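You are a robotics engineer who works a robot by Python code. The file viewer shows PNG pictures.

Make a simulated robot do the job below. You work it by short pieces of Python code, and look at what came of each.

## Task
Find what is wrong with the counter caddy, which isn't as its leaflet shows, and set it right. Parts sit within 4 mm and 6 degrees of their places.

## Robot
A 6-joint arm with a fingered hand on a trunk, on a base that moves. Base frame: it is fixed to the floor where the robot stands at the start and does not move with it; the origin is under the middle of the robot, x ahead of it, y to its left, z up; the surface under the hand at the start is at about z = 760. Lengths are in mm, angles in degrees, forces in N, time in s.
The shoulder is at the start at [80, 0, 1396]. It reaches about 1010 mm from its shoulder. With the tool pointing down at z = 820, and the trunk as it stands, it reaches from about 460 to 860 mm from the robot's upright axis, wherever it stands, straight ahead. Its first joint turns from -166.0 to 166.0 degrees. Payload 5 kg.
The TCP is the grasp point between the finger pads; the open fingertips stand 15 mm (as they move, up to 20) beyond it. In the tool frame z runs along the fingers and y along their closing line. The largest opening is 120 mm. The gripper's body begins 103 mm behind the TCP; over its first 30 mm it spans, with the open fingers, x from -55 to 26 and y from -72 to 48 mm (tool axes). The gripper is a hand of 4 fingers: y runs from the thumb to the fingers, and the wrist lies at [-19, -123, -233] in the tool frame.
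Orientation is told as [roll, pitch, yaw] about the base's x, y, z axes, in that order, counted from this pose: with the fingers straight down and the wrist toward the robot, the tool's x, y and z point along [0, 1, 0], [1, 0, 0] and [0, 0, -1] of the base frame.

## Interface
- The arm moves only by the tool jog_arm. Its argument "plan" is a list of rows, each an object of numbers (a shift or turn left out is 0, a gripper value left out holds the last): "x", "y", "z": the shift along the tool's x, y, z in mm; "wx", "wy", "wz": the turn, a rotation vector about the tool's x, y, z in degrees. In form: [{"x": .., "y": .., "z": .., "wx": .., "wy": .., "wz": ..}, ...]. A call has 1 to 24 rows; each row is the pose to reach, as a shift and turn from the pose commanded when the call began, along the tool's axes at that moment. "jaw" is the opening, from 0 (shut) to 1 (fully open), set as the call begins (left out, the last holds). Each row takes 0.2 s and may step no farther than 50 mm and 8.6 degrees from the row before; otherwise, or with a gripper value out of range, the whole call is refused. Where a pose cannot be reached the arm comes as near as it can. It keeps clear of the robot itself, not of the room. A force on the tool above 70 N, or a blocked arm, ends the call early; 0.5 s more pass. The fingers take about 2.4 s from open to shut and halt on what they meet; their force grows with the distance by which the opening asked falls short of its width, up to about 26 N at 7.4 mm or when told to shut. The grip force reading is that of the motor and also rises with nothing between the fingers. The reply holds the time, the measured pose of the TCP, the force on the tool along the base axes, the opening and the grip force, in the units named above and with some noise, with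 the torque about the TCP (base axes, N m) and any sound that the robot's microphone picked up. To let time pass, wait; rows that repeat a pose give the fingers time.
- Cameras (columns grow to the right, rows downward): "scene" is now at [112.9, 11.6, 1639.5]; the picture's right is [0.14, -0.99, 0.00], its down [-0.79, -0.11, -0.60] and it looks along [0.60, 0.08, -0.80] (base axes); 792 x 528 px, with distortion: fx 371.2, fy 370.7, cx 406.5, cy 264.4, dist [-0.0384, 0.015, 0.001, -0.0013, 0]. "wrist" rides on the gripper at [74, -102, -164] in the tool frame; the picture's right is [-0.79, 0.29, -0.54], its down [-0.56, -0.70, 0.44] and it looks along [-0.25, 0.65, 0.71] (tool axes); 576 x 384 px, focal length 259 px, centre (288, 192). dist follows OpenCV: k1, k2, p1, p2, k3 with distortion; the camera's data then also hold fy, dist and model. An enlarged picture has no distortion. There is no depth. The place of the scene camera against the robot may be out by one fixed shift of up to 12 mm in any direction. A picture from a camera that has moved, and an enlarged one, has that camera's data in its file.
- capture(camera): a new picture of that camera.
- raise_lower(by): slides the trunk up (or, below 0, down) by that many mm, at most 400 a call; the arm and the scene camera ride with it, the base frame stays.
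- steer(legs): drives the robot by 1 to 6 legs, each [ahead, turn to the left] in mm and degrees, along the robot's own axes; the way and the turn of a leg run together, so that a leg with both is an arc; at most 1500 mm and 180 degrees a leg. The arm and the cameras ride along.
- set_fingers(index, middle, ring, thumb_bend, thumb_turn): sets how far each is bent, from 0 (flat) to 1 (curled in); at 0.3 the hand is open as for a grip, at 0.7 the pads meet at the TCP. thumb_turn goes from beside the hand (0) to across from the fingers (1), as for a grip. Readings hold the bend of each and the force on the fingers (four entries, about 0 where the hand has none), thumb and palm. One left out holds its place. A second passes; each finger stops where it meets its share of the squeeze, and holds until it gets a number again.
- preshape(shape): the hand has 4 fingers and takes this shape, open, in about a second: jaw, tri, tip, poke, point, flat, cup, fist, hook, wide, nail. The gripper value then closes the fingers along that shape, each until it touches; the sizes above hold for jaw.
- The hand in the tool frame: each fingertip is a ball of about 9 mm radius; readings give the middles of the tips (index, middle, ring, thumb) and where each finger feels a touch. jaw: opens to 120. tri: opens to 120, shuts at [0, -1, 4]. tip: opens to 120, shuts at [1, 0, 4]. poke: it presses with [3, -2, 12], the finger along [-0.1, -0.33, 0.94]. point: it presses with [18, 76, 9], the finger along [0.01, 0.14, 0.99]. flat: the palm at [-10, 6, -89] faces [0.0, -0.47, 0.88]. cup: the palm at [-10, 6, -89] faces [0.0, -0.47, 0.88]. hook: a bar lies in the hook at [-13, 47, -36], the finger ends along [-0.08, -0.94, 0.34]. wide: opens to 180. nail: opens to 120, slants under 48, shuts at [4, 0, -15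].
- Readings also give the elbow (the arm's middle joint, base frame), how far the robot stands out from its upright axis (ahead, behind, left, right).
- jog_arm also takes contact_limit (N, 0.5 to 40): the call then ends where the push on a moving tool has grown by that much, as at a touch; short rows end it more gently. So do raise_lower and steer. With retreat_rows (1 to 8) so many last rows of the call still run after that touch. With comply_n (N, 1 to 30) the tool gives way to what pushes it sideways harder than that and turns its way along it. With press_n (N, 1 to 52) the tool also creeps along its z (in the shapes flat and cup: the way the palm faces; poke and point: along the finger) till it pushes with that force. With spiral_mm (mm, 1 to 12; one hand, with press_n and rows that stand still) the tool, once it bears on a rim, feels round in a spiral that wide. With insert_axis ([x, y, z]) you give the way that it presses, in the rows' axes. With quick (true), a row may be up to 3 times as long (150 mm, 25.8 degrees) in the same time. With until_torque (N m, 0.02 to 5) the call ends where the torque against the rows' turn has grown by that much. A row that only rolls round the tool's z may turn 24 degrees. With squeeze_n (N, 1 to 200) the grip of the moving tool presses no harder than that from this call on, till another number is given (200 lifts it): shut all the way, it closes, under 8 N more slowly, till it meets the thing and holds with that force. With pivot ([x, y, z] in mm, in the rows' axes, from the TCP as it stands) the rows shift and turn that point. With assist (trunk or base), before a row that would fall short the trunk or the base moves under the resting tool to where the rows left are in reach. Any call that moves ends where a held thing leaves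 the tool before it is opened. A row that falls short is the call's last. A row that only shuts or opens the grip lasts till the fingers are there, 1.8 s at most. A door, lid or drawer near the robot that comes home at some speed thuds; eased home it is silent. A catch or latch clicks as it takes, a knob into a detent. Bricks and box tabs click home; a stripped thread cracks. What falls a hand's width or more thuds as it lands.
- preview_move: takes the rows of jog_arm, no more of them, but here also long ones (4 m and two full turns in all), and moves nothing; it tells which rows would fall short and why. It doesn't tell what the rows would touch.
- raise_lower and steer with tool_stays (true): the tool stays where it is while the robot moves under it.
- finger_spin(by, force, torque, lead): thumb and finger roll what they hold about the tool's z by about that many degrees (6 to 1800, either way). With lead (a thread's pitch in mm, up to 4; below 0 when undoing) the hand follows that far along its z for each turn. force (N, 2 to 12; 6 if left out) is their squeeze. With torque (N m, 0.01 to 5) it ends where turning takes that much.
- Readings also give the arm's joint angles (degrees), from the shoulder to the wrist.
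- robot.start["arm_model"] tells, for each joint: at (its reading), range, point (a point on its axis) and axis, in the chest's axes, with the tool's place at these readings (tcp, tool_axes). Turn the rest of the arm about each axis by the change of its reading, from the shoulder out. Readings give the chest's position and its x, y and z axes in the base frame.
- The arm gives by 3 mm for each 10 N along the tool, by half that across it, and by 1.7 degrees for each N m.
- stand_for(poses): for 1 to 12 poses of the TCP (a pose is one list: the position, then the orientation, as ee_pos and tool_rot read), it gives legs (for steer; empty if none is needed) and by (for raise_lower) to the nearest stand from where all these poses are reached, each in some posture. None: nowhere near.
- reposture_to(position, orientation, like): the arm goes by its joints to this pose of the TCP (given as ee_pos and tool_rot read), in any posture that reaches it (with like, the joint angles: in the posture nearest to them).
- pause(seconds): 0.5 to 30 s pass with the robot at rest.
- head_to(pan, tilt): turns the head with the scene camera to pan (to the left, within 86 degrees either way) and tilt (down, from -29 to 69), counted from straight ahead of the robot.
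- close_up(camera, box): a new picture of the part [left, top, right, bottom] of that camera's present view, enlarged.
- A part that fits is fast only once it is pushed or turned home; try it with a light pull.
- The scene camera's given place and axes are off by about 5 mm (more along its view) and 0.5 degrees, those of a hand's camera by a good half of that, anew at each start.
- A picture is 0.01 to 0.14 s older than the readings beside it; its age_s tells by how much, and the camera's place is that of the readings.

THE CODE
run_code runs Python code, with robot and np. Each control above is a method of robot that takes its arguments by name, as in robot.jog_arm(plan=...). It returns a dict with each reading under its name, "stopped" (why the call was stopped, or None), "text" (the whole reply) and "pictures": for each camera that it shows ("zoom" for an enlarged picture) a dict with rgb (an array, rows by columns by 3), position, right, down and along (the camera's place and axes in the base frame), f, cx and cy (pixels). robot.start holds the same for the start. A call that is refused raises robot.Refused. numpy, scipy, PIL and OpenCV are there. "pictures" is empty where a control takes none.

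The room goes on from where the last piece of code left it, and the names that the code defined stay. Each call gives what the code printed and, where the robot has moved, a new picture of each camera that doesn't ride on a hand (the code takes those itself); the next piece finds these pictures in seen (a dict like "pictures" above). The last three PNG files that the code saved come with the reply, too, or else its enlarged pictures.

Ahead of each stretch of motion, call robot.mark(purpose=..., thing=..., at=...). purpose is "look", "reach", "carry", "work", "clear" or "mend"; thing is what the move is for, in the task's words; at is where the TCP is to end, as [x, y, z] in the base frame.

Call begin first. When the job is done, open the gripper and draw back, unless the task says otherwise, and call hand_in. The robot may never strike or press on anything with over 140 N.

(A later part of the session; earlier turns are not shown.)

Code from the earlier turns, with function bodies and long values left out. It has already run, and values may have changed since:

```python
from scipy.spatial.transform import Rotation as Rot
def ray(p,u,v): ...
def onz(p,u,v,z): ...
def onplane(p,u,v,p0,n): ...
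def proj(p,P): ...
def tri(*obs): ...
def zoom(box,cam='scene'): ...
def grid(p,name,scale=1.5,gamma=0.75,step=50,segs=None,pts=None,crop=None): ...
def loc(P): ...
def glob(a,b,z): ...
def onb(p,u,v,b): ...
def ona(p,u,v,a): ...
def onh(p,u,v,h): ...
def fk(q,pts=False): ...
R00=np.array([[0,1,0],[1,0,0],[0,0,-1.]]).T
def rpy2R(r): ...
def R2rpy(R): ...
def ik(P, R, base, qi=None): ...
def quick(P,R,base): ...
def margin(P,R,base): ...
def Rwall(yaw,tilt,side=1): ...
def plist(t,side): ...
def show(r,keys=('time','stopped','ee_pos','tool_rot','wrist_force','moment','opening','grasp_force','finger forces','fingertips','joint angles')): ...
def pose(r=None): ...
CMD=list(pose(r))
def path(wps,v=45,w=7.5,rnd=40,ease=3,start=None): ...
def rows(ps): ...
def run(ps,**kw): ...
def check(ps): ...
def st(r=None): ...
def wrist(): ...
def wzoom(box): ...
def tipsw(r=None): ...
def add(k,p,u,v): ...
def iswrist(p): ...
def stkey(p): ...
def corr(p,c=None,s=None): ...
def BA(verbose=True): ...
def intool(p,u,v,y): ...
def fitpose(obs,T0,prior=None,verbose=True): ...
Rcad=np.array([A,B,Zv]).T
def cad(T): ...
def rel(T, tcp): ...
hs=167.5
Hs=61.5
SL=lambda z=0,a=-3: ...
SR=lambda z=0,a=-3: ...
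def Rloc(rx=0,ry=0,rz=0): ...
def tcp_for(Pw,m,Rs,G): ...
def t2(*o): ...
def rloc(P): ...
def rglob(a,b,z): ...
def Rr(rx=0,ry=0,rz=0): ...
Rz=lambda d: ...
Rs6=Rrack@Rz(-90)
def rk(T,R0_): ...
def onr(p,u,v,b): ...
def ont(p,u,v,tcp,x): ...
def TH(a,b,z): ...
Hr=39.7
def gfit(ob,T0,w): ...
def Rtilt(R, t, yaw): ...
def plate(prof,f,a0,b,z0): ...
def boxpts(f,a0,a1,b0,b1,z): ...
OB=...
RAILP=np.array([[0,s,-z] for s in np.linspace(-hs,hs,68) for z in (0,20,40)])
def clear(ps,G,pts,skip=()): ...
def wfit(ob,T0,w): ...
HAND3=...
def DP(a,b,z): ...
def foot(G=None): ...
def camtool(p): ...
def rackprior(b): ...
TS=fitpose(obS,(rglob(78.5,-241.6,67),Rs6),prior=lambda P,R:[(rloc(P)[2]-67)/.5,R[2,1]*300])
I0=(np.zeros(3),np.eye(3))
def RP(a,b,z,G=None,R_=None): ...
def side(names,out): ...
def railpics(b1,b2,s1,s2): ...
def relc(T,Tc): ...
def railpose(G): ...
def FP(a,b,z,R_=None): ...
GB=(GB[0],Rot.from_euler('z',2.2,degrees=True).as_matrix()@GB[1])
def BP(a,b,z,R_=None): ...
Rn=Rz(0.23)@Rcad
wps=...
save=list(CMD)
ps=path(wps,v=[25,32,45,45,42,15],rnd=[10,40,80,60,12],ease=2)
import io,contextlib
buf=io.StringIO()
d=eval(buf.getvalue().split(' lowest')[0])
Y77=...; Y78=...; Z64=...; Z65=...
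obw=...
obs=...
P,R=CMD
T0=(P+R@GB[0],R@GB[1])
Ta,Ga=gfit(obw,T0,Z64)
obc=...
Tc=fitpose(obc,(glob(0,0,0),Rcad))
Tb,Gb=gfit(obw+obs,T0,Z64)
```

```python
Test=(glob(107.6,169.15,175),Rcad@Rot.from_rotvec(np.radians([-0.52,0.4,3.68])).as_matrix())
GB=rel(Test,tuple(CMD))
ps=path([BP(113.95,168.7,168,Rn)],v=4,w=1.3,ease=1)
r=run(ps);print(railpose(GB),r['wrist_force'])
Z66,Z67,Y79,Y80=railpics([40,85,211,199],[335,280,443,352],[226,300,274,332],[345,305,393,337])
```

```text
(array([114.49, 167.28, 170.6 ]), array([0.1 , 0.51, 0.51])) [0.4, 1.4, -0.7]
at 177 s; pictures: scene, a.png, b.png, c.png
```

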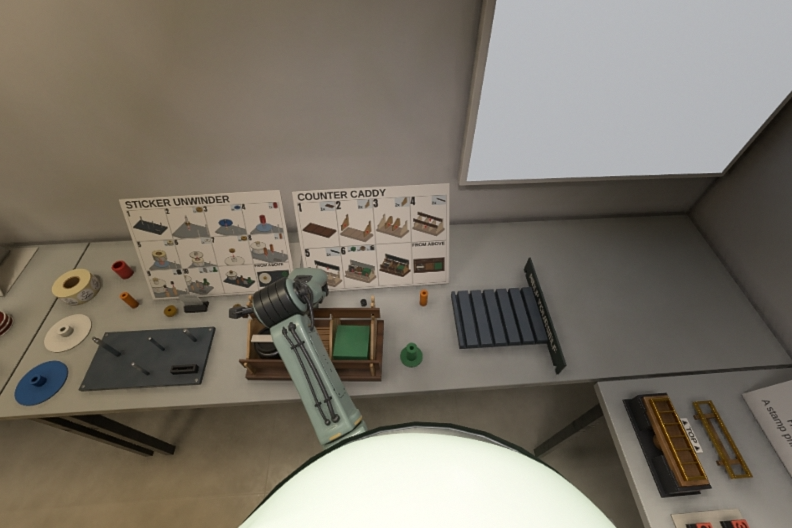

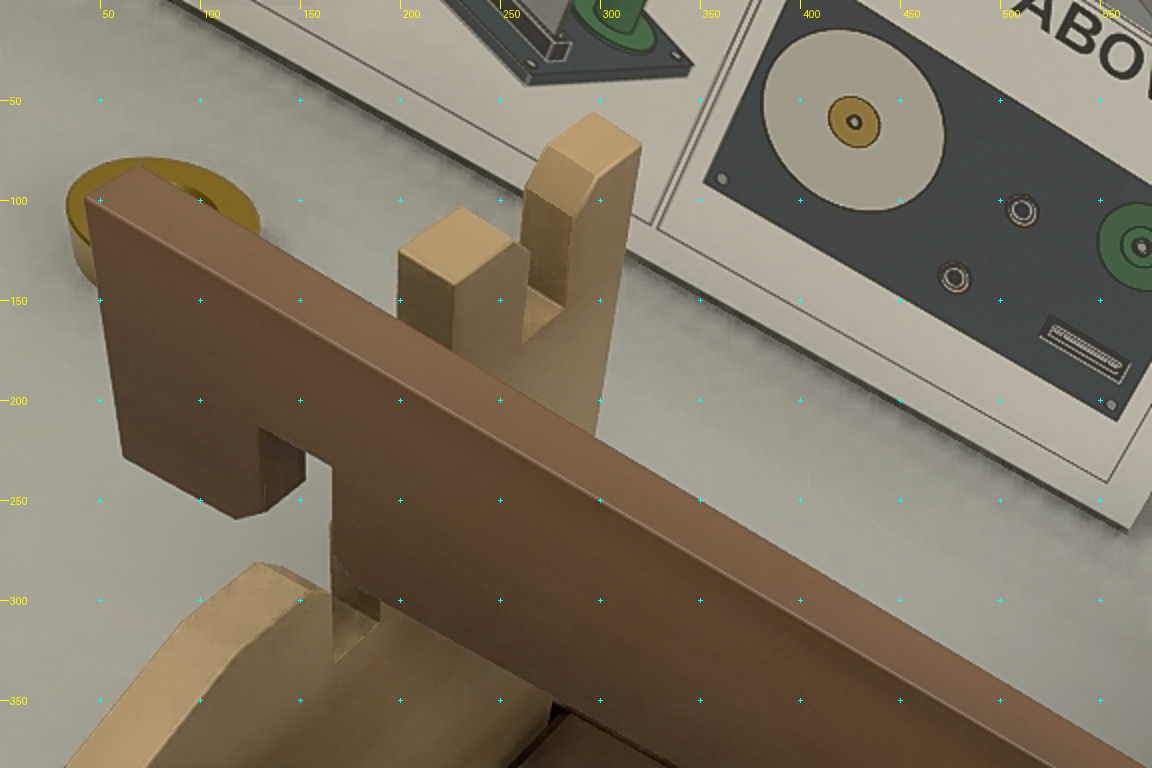

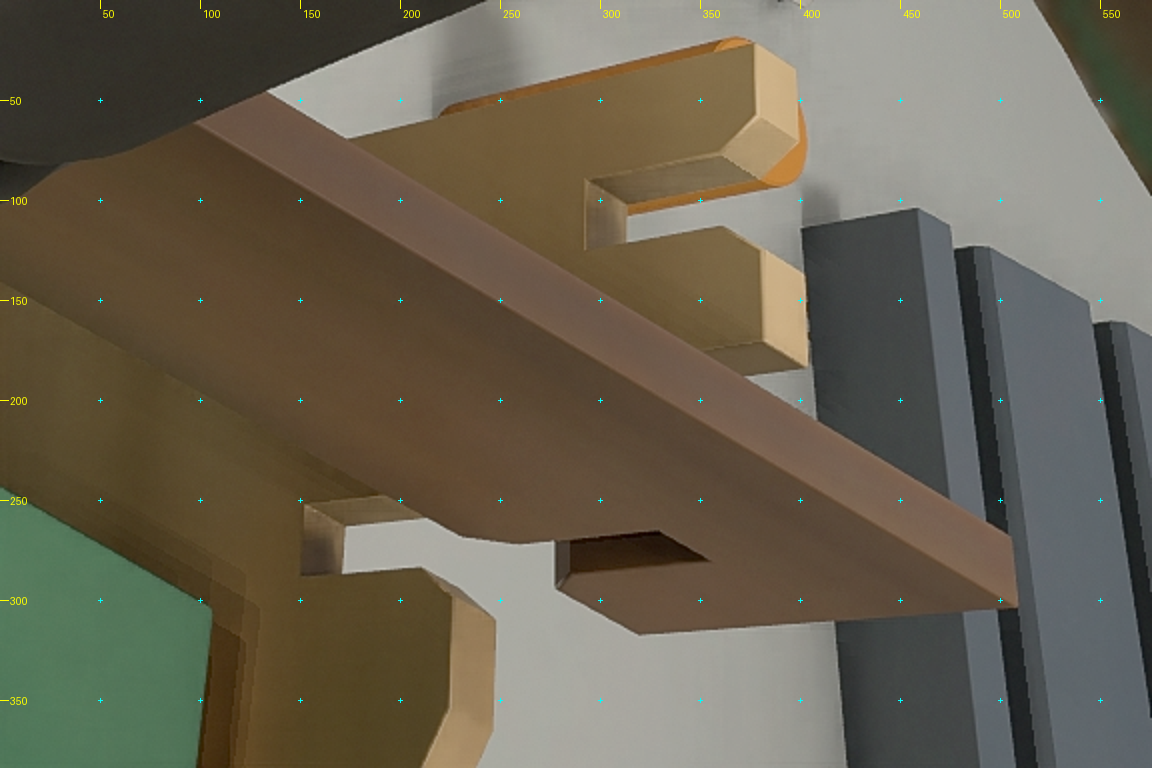

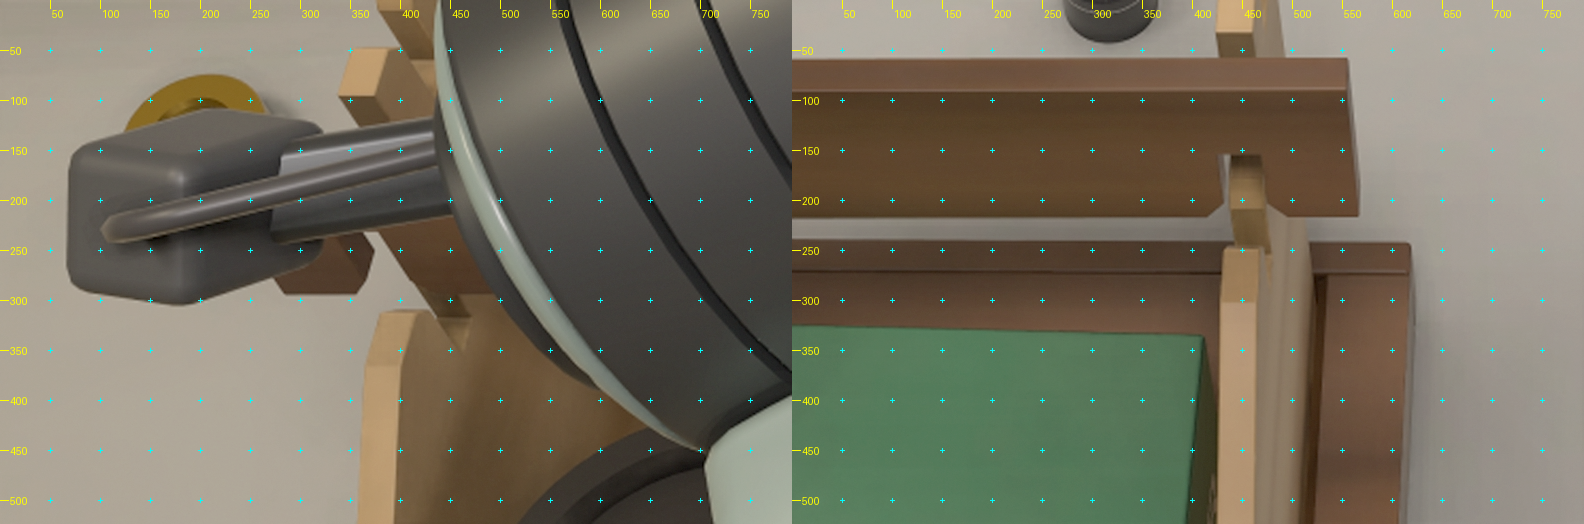

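```python
obw=[(Z66,42,99,SL(0,-3)),(Z66,69.5,82.5,SL(0,3)),(Z66,61.5,228,SL(Hr,-3)),(Z66,129.5,213,(-3,hs-14,-20)),(Z66,166.5,233,(-3,hs-21,-20)),
(Z67,509,304,SR(0,-3)),(Z67,506,269,SR(0,3)),(Z67,319.5,317.5,SR(Hr,-3)),(Z67,356,280.5,(-3,-hs+14,-20)),(Z67,329.5,265,(-3,-hs+21,-20))]
obs=[(Y79,285,294,SL(Hr,-3)),(Y79,377,232,(-3,hs-21,-20)),(Y80,554,89,SR(0,-3)),(Y80,556,58,SR(0,3)),(Y80,567,216,SR(Hr,-3)),(Y80,468,155,(-3,-hs+14,-20))]
P,R=CMD;T0=(P+R@GB[0],R@GB[1])
Ta,Ga=gfit(obw,T0,Z66);print('wrist rail',cad(Ta))
obc=[(Z66,199,125.5,(126.04,321,160.6)),(Z66,227,142.5,(126.04,315,160.6)),(Z66,296.5,56,(154.8,321.3,160.6)),(Z66,321,72.5,(154.8,315.3,160.6)),(Z66,260.5,171.5,(137.5,315,140.6)),(Z66,282.5,154.5,(144.5,315,140.6)),(Z66,166,331,(110,315.2,104.5)),(Z66,190,311.5,(117,315.2,104.5)),
(Z67,150,288,(111.1,22,104.5)),(Z67,152,251.5,(118.1,22,104.5)),(Z67,292,89.5,(145.8,22,140.6)),(Z67,292,125,(138.8,22,140.6)),(Z67,382,170.5,(127.5,22,160.6)),(Z67,404.5,183.5,(127.5,16,160.6)),(Z67,377.5,21,(156,22,160.6))]
Tc=fitpose(obc,(glob(0,0,0),Rcad))
print('caddy in wrist',cad(Tc),'rel',relc(Ta,Tc))
Tb,Gb=gfit(obw+obs,T0,Z66);print('both',cad(Tb))
for (p,u,v,m) in obs:
    X=Tb[0]+Tb[1]@np.array(m);print(onh(corr(p),u,v,loc(X)[2])-loc(X))
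```

```text
res [0.02 0.27 0.19 0.12 0.24 0.11 0.16 0.2  0.1  0.15]
in hand [-0.17  0.02 -1.63] [ 0.33 -0.52 -1.37]
wrist rail (array([114.39, 166.97, 168.53]), array([0.28, 0.12, 0.73]))
res [0.3  0.06 0.31 0.09 0.19 0.12 0.41 0.2  0.89 0.75 0.3  0.25 0.29 0.2
 0.16]
caddy in wrist (array([-0.26,  0.32,  0.97]), array([-0.26,  0.24, -0.3 ])) rel (array([113.07, 166.5 , 168.78]), array([ 0.54, -0.12,  1.03]))
res [0.09 0.14 0.26 0.27 0.42 0.11 0.19 0.04 0.17 0.24 1.37 1.17 0.25 0.65
 0.4  0.79]
in hand [ 0.82  0.26 -1.1 ] [ 0.53 -0.92 -1.15]
both (array([114.64, 167.97, 168.02]), array([-0.12,  0.32,  0.5 ]))
[-1.26  0.6   0.  ]
[-1.18  0.35  0.  ]
[-0.28  0.04  0.  ]
[-0.75 -0.04  0.  ]
[-0.42  0.14  0.  ]
[-0.51  0.64  0.  ]
at 177 s; pictures: none, as the robot has not moved
```

```python
Test=(glob(113.55,168.0,168.3),Rcad@Rot.from_rotvec(np.radians([0.12,0.1,0.75])).as_matrix())
GB=rel(Test,tuple(CMD))
ps=path([BP(113.95,168.7,164,Rn),BP(113.95,168.7,123.3,Rn)],v=5,w=0.6,rnd=2,ease=1)
r=run(ps,contact_limit=5)
print(railpose(GB),r['wrist_force'],r['moment'])
Z68=wzoom([40,85,211,199]); grid(Z68,'a.png',2,gamma=0.7)
Z69=wzoom([335,280,443,364]); grid(Z69,'b.png',2,gamma=0.7)
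Y81=zoom([225,280,405,400]); grid(Y81,'c.png',1.5,gamma=0.7)
```

```text
(array([115.62, 167.79, 127.3 ]), array([0.21, 0.01, 0.33])) [0.6, -0.9, 1.1] [0.01, 0.02, -0.04]
at 180 s; pictures: scene, a.png, b.png, c.png
```

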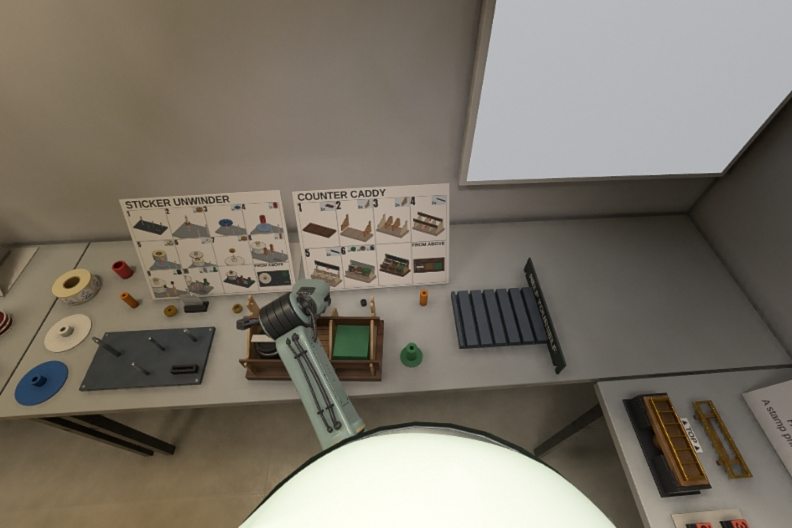

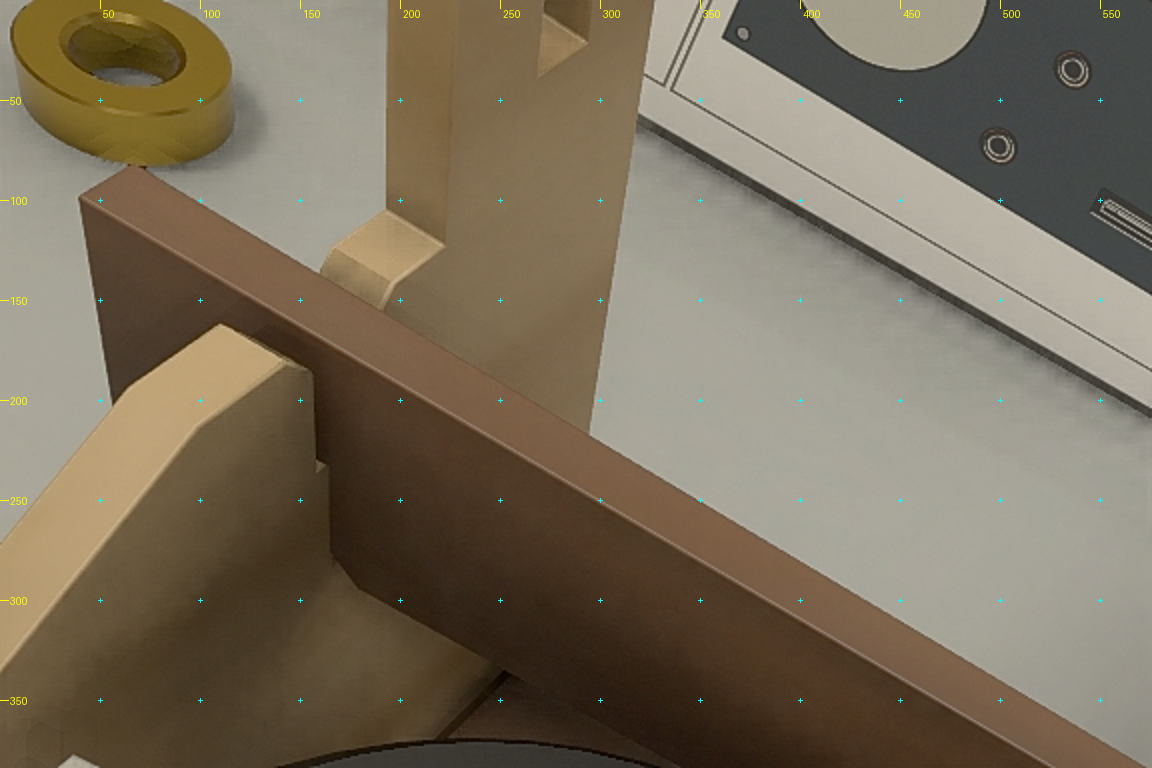

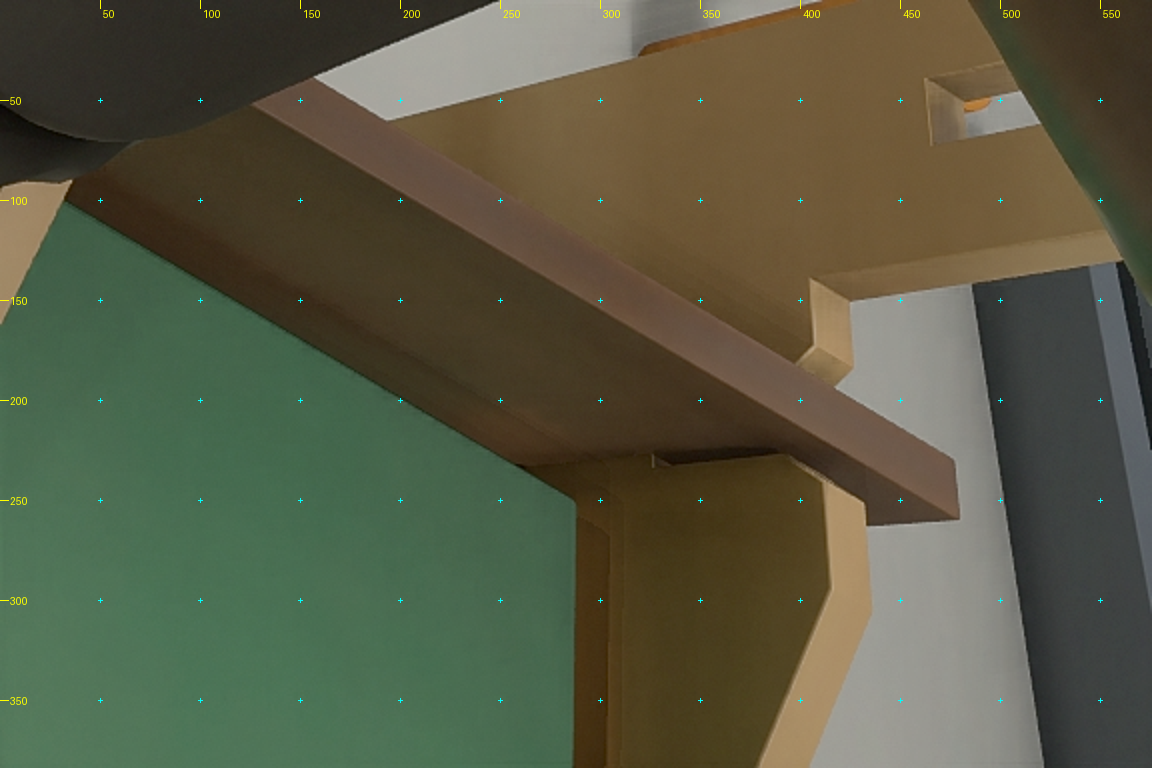

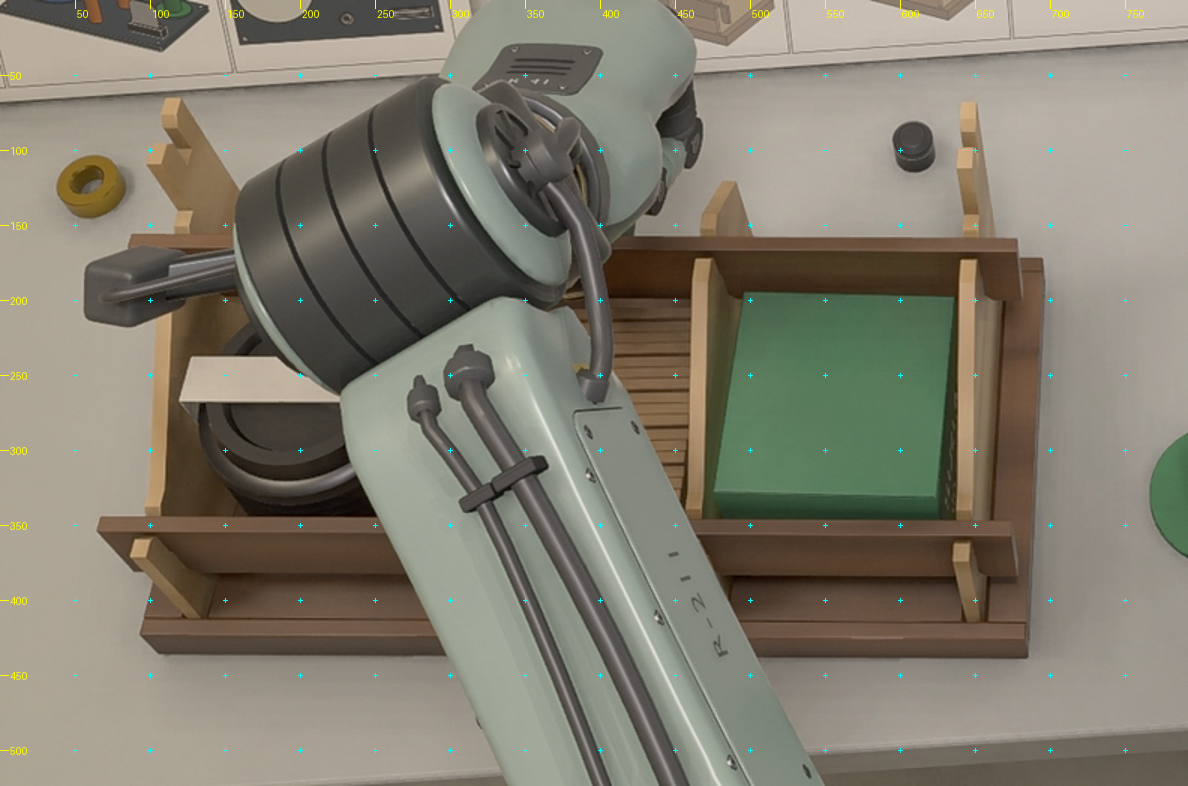

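```python
OB['brail']=np.array([glob(114,168.7,125)+Rcad@p for p in RAILP])
P,R=pose()
robot.mark(purpose='clear',thing='back rail',at=list(P+[0,0,40]))
r=run([tuple(CMD)],jaw=0.12);print(r['opening'],r['grasp_force'],r['wrist_force'])
CMD[:]=pose();P,R=pose()
Rg6=Rz(11.9-90-0.1)@R00
PgS=rglob(77.7,-241.7,52)
wps=[(P+[0,0,45],R),(glob(95,60,205),Rz(-12)@R),(glob(110,-200,200),Rz(-50)@R00),(PgS+[0,0,90],Rz(5)@Rg6),(PgS+[0,0,36],Rg6)]
ps=path(wps,v=[22,42,45,45,25],rnd=[22,70,80,40],ease=2);check(ps);clear(ps,I0,HAND3)
robot.mark(purpose='reach',thing='sign',at=list(PgS))
r=run(ps,jaw=0.2);print(rloc(pose()[0]),R2rpy(pose()[1]),r['wrist_force'],r['fingertips'])
W52=wrist(); grid(W52,'a.png',2,gamma=0.7)
Y82=zoom([235,285,395,391]); grid(Y82,'b.png',1.5,gamma=0.7)
```

```text
14.2 0.0 [-0.8, 0.8, -0.3]
21 rows, min margin 18.1
{'rwall': (40, 6), 'div3': (39, 0), 'lids': (54, 0), 'green': (57, 0), 'pack': (34, 0), 'spool': (141, 9), 'leaf': (170, 0), 'sign': (22, 20), 'brail': (15, 1), 'frail': (87, 0), 'lwall': (139, 1), 'div2': (38, 0)} lowest 843
[  74.42 -242.53   88.1 ] [ -0.2   0.2 -78.4] [0.1, 0.0, -1.1] [[12.1, 21.4, 5.6], [-11.3, 21.2, 5.4], [-32.8, -9.2, -66.0], [0.2, -21.6, 2.9]]
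at 186 s; pictures: scene, a.png, b.png
```

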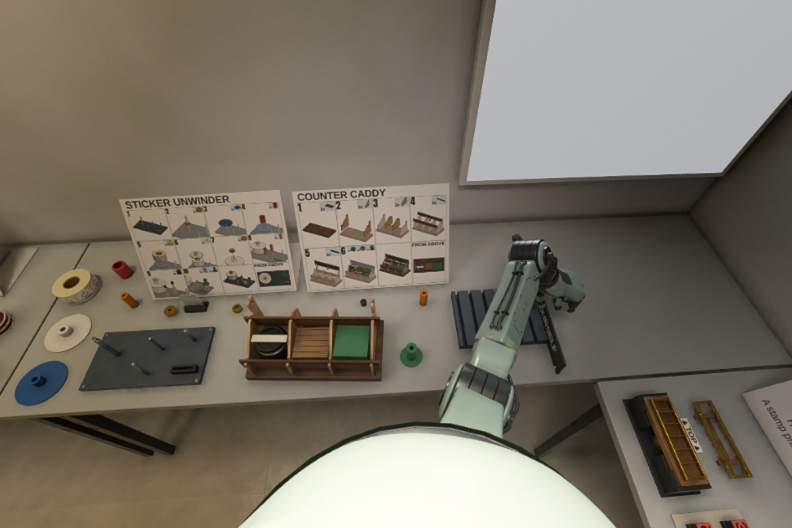

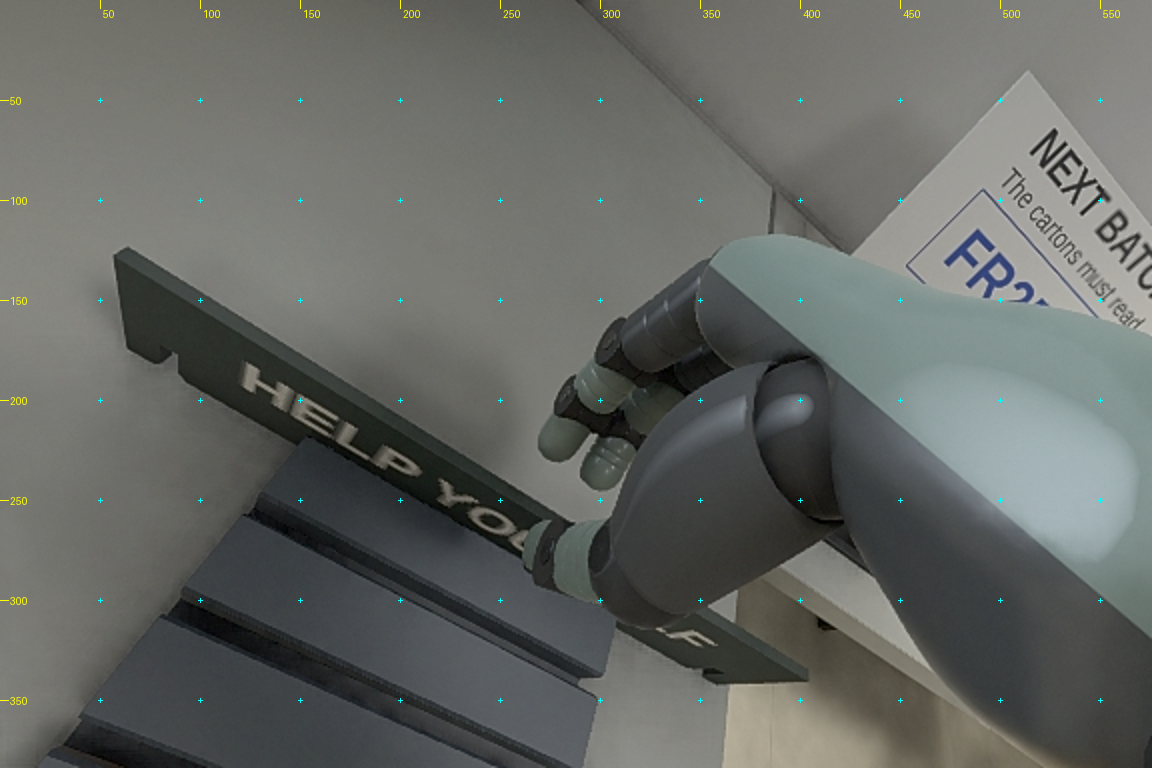

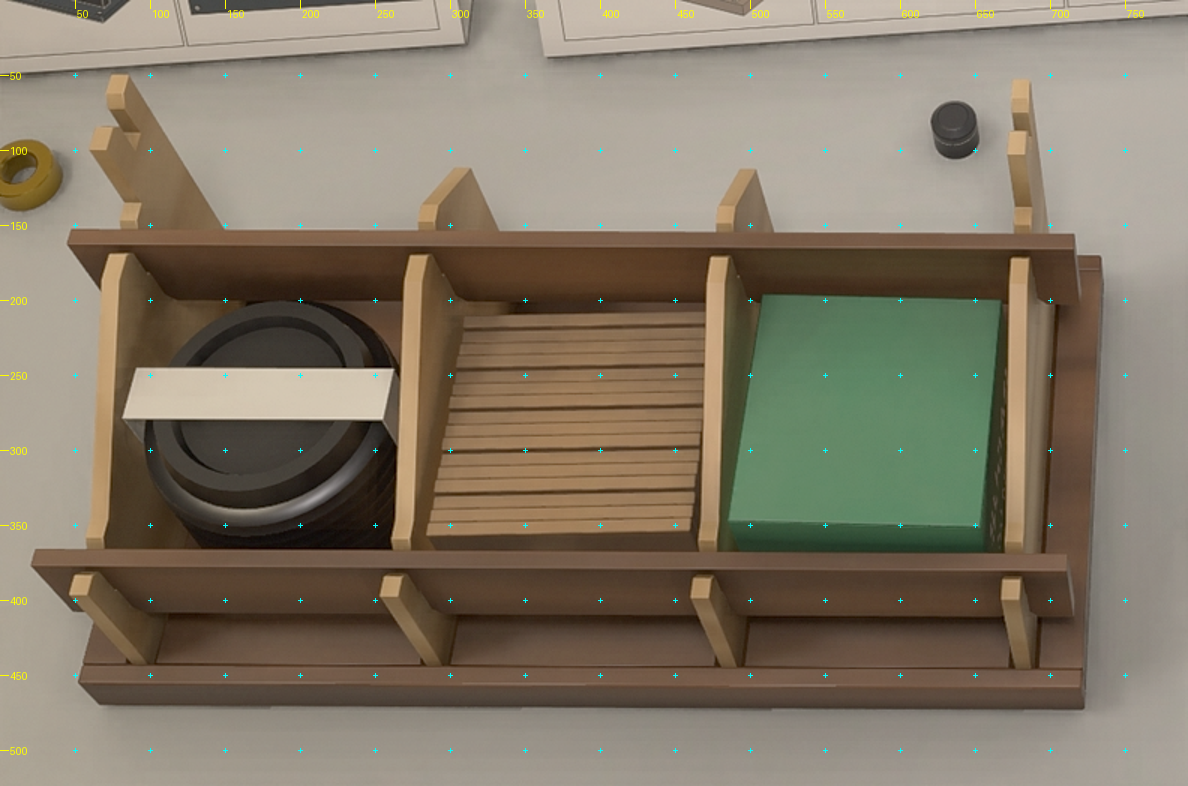

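```python
obw=[(W52,57,128,SL(0,-3)),(W52,64,123.5,SL(0,3)),(W52,63.5,174,SL(Hs,-3)),(W52,404.5,341,SR(0,-3)),(W52,404,336,SR(0,3)),(W52,358.5,342.5,SR(Hs,-3))]
Tw=fitpose(obw,TS);print(rk(Tw,Rs6))
CMD[:]=pose()
m=(rloc(Tw[0])+rloc(TS[0]))/2;print(m)
PgS=rglob(m[0],m[1],52)
if abs(m[1]+241.8)<1.5:
    r=run(path([(PgS,Rg6)],v=12,ease=2));print(rloc(pose()[0]),r['wrist_force'])
    r=run([tuple(CMD)]*2,jaw=0,squeeze_n=18);print(rloc(pose()[0]),r['grasp_force'],r['touch'],r['wrist_force'])
    CMD[:]=pose();P,R=pose()
    GS=rel((rglob(m[0],m[1],67),Rs6),pose())
    def SP(a,b,z,R_=None): return tcp_for(glob(a,b,z),(0,0,0),Rcad if R_ is None else R_,GS)
    SIGNP=np.array([[0,b,-z] for b in np.linspace(-hs,hs,60) for z in (0,20,40,Hs)])
    Rn=Rz(0.25)@Rcad
    wps=[(P+[0,0,50],R),(P+[-20,8,100],Rz(8)@R),SP(115,-270,235,R_=Rz(-30)@Rcad),SP(120,-60,250,R_=Rz(-3)@Rcad),SP(139,168.5,246,Rn),SP(141.6,168.5,233,Rn)]
    save=list(CMD);CMD[:]=[P+[0,0,24],R]
    ps=path(wps,v=[25,35,45,45,42,15],rnd=[12,40,80,60,12],ease=2);check(ps);clear(ps[:-3],GS,SIGNP,skip=('sign',));clear(ps,GS,SIGNP,skip=('sign',));clear(ps,I0,HAND3,skip=('sign',))
    CMD[:]=save
```

```text
res [0.33 0.27 0.21 0.53 1.02 0.42]
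(array([  77.34, -242.02,   66.47]), array([-0.53, -0.18, -0.07]))
[  77.65 -241.95   66.73]
[  77.15 -242.18   52.3 ] [-0.5, 1.0, 0.1]
[  76.87 -242.53   51.8 ] 18.2 [[11.9, 2.8, 5.0], [-10.8, 2.4, 3.8], None, [-0.2, -4.1, 2.4]] [0.1, -0.9, 0.0]
22 rows, min margin 21.6
{'rwall': (22, 12), 'div3': (61, 18), 'lids': (84, 18), 'green': (89, 17), 'pack': (105, 18), 'spool': (114, 9), 'leaf': (106, 7), 'brail': (63, 14), 'frail': (146, 14), 'lwall': (41, 18), 'div2': (61, 18)} lowest 791
{'rwall': (11, 21), 'div3': (49, 21), 'lids': (73, 21), 'green': (80, 21), 'pack': (94, 21), 'spool': (114, 9), 'leaf': (106, 7), 'brail': (54, 21), 'frail': (146, 14), 'lwall': (11, 21), 'div2': (49, 21)} lowest 791
{'rwall': (67, 16), 'div3': (102, 21), 'lids': (124, 21), 'green': (128, 18), 'pack': (130, 21), 'spool': (172, 13), 'leaf': (194, 21), 'brail': (89, 21), 'frail': (166, 21), 'lwall': (149, 21), 'div2': (101, 21)} lowest 832
at 189 s; pictures: scene
```

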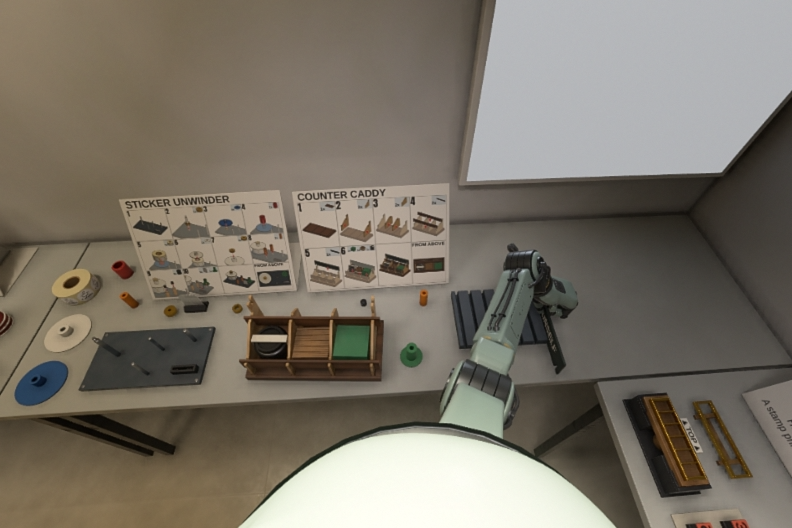

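```python
robot.mark(purpose='carry',thing='sign',at=list(SP(141.6,168.5,182,Rn)[0]))
r=run(path([(P+[0,0,24],R)],v=8,ease=1),contact_limit=6);print(r['wrist_force'],r['grasp_force'],r['touch'])
if not r['stopped']:
    r=run(ps);print(loc(pose()[0]),R2rpy(pose()[1]),r['wrist_force'],r['touch'])
    W53=wrist()
    Z70,Z71,Y83,Y84=railpics([35,70,245,210],[335,280,467,368],[222,270,282,310],[338,272,398,312])
```

```text
[0.1, 0.5, -1.0] 18.0 [[12.3, 1.8, 5.1], [-12.0, 2.3, 3.9], None, [-1.1, -3.5, 3.4]]
[140.21 170.25 217.  ] [0.  0.1 7.9] [0.3, -0.6, -1.4] [[12.5, 1.2, 3.7], [-12.7, 3.1, 4.6], None, [-0.2, -3.3, 2.6]]
at 195 s; pictures: scene, a.png, b.png, c.png
```

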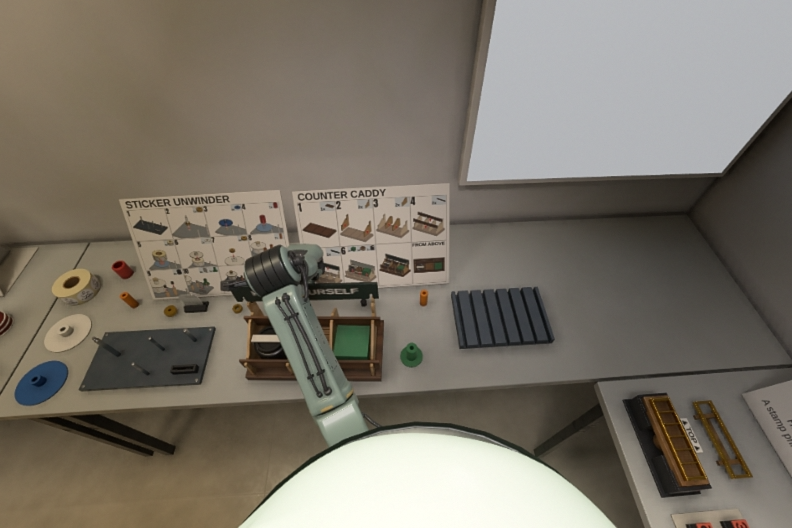

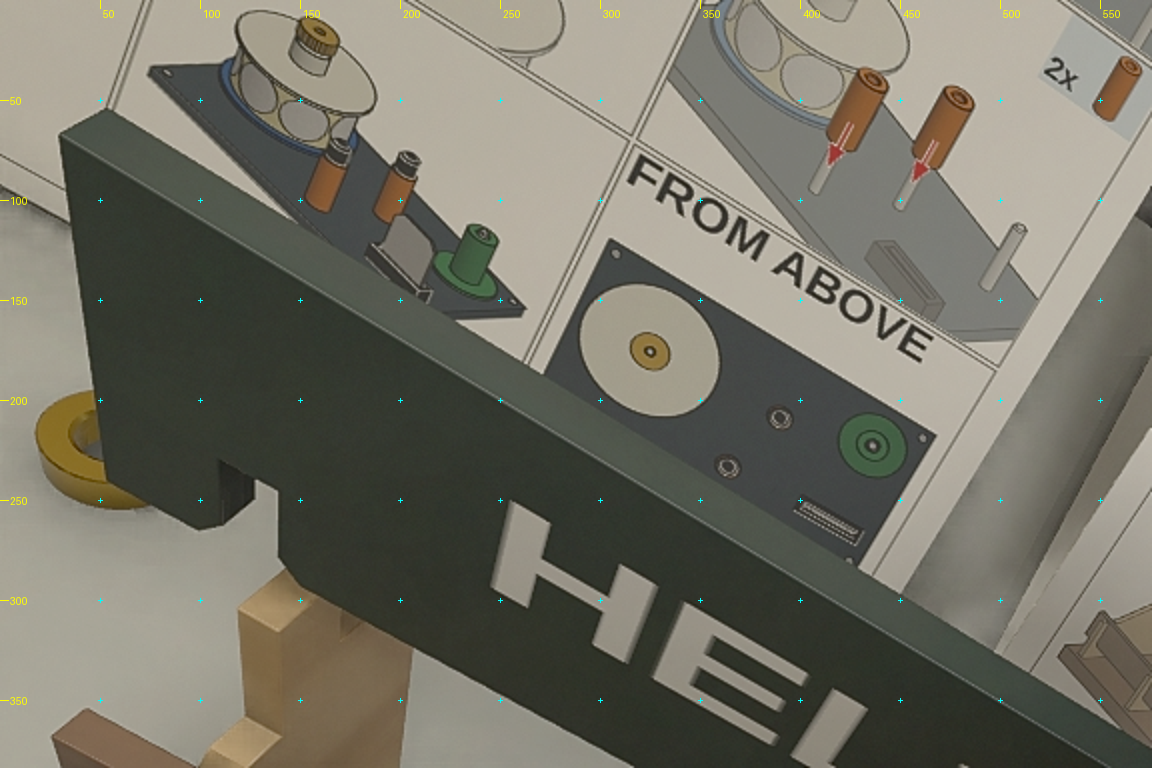

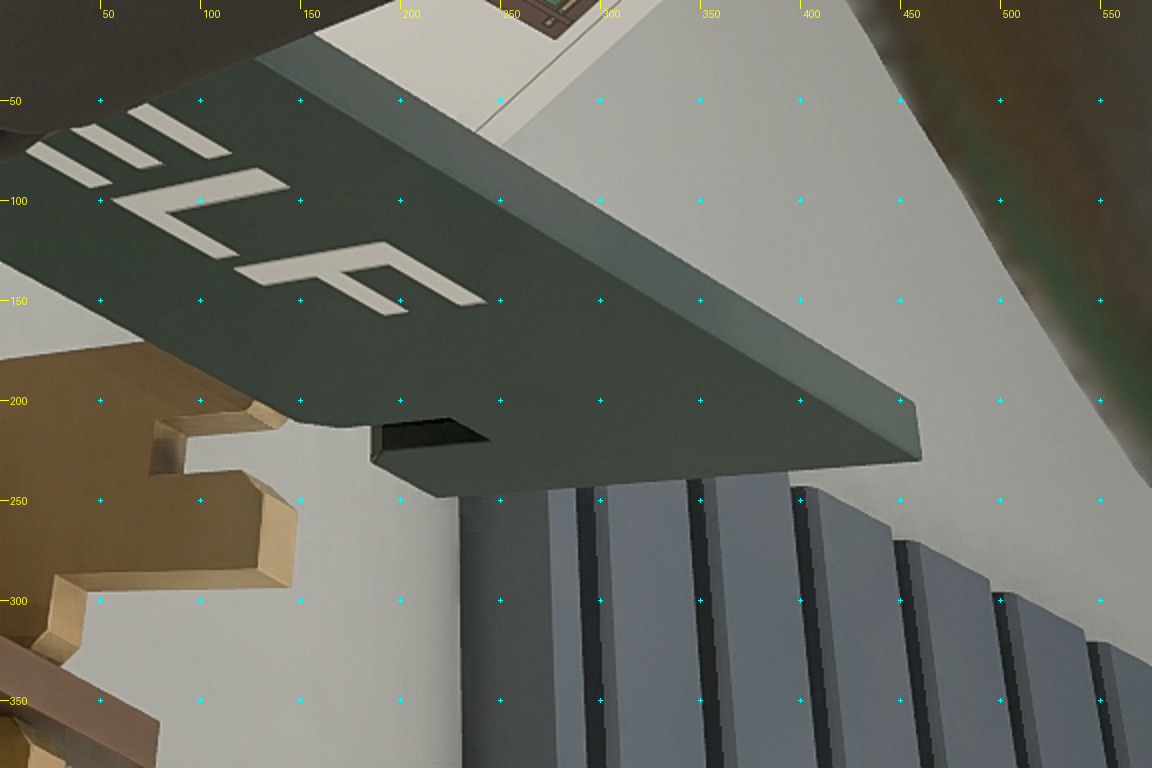

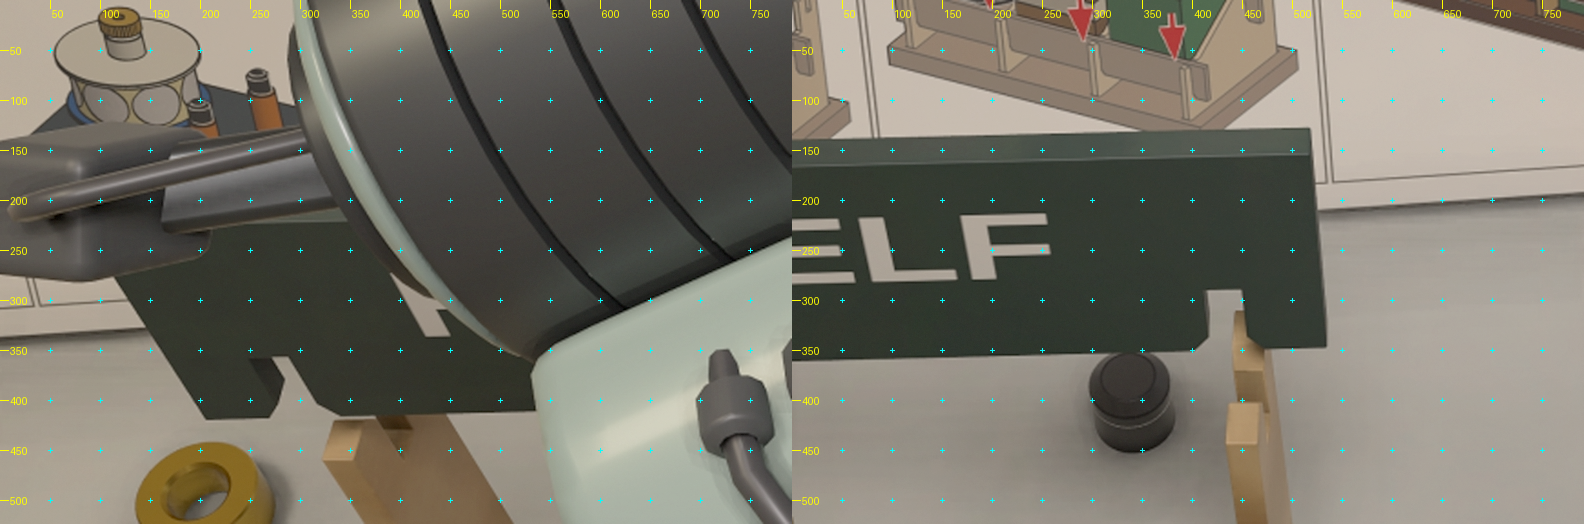

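```python
obw=[(Z70,29.5,68.5,SL(0,-3)),(Z70,53.5,54,SL(0,3)),(Z70,109,229,(-3,hs-14,-42)),(Z70,139.5,246,(-3,hs-21,-42)),(Z70,100,265,(-3,hs-11,-Hs)),
(Z71,461,230.5,SR(0,-3)),(Z71,457.5,201.5,SR(0,3)),(Z71,218,249,SR(Hs,-3)),(Z71,245.5,220,(-3,-hs+14,-42)),(Z71,225,208.5,(-3,-hs+21,-42))]
obs=[(Y83,206,420,SL(Hs,-3)),(Y83,289,357,(-3,hs-21,-42)),(Y84,518,154,SR(0,-3)),(Y84,518,128,SR(0,3)),(Y84,535,347,SR(Hs,-3)),(Y84,450,290,(-3,-hs+14,-42))]
P,R=CMD;T0=(P+R@GS[0],R@GS[1])
Ta,Ga=gfit(obw,T0,Z70);print('wrist sign',cad(Ta))
obc=[(Z70,119,304,(126.04,321,160.6)),(Z70,139.5,315.5,(126.04,315,160.6)),(Z70,169.5,321,(137.5,315,140.6)),(Z70,140.5,368.5,(126.04,315.2,124.5)),(Z70,123,358.5,(126.04,321.2,124.5)),
(Z71,77.5,210.5,(145.8,22,140.6)),(Z71,74.5,237,(138.8,22,140.6)),(Z71,129,284,(127.5,22,160.6)),(Z71,145.5,293.5,(127.5,16,160.6)),(Z71,27.5,287,(127.5,22,124.5)),(Z71,44,295.5,(127.5,16,124.5))]
Tc=fitpose(obc,(glob(0,0,0),Rcad),prior=lambda P,R:np.degrees(Rot.from_matrix(Rcad.T@R).as_rotvec())/.3)
print('caddy in wrist',cad(Tc),'rel',relc(Ta,Tc))
Tb,Gb=gfit(obw+obs,T0,Z70);print('both',cad(Tb))
for (p,u,v,m) in obs:
    X=Tb[0]+Tb[1]@np.array(m);print(onh(corr(p),u,v,loc(X)[2])-loc(X))
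print('posts',onh(corr(Y83),323,460,160.6),onh(corr(Y83),355,460,160.6),onh(corr(Y84),434,444,160.6),onh(corr(Y84),466,444,160.6))
```

```text
res [0.04 0.22 0.12 0.15 0.18 0.15 0.15 0.2  0.1  0.12]
in hand [  1.27  -2.18 -15.87] [ 0.73  0.3  -2.11]
wrist sign (array([138.06, 171.52, 232.88]), array([0.3 , 0.83, 2.36]))
res [0.28 0.1  0.37 0.28 0.24 0.45 0.18 0.13 0.42 0.61 0.53]
caddy in wrist (array([-1.26,  1.3 ,  0.65]), array([-0.17, -0.07, -0.26])) rel (array([138.86, 170.13, 232.56]), array([0.47, 0.9 , 2.61]))
res [0.04 0.3  0.22 0.09 0.12 0.11 0.2  0.37 0.1  0.04 0.82 1.13 1.09 0.68
 0.9  0.88]
in hand [  0.72  -2.26 -16.13] [ 0.68  0.49 -2.23]
both (array([137.98, 170.96, 233.14]), array([0.49, 0.78, 2.48]))
[-0.07 -0.91 -0.  ]
[ 0.38 -1.09  0.  ]
[ 1.29 -0.17  0.  ]
[ 0.79 -0.13 -0.  ]
[ 0.96 -0.34  0.  ]
[1.05 0.05 0.  ]
posts [126.05 320.59 160.6 ] [126.11 314.73 160.6 ] [127.32  21.88 160.6 ] [127.38  16.03 160.6 ]
at 195 s; pictures: none, as the robot has not moved
```

```python
Test=(glob(138.7,170.3,232.8),Rcad@Rot.from_rotvec(np.radians([0.48,0.85,2.62])).as_matrix())
GS=rel(Test,tuple(CMD))
ps=path([SP(141.65,168.3,225,Rn)],v=4,w=1.3,ease=1)
r=run(ps);print(railpose(GS),r['wrist_force'])
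Z72,Z73,Y85,Y86=railpics([35,70,245,210],[335,280,467,368],[222,270,282,310],[338,272,398,312])
```

```text
(array([140.6 , 170.64, 225.52]), array([-0.04, -0.04,  0.41])) [-0.1, 0.6, -1.9]
at 196 s; pictures: scene, a.png, b.png, c.png
```

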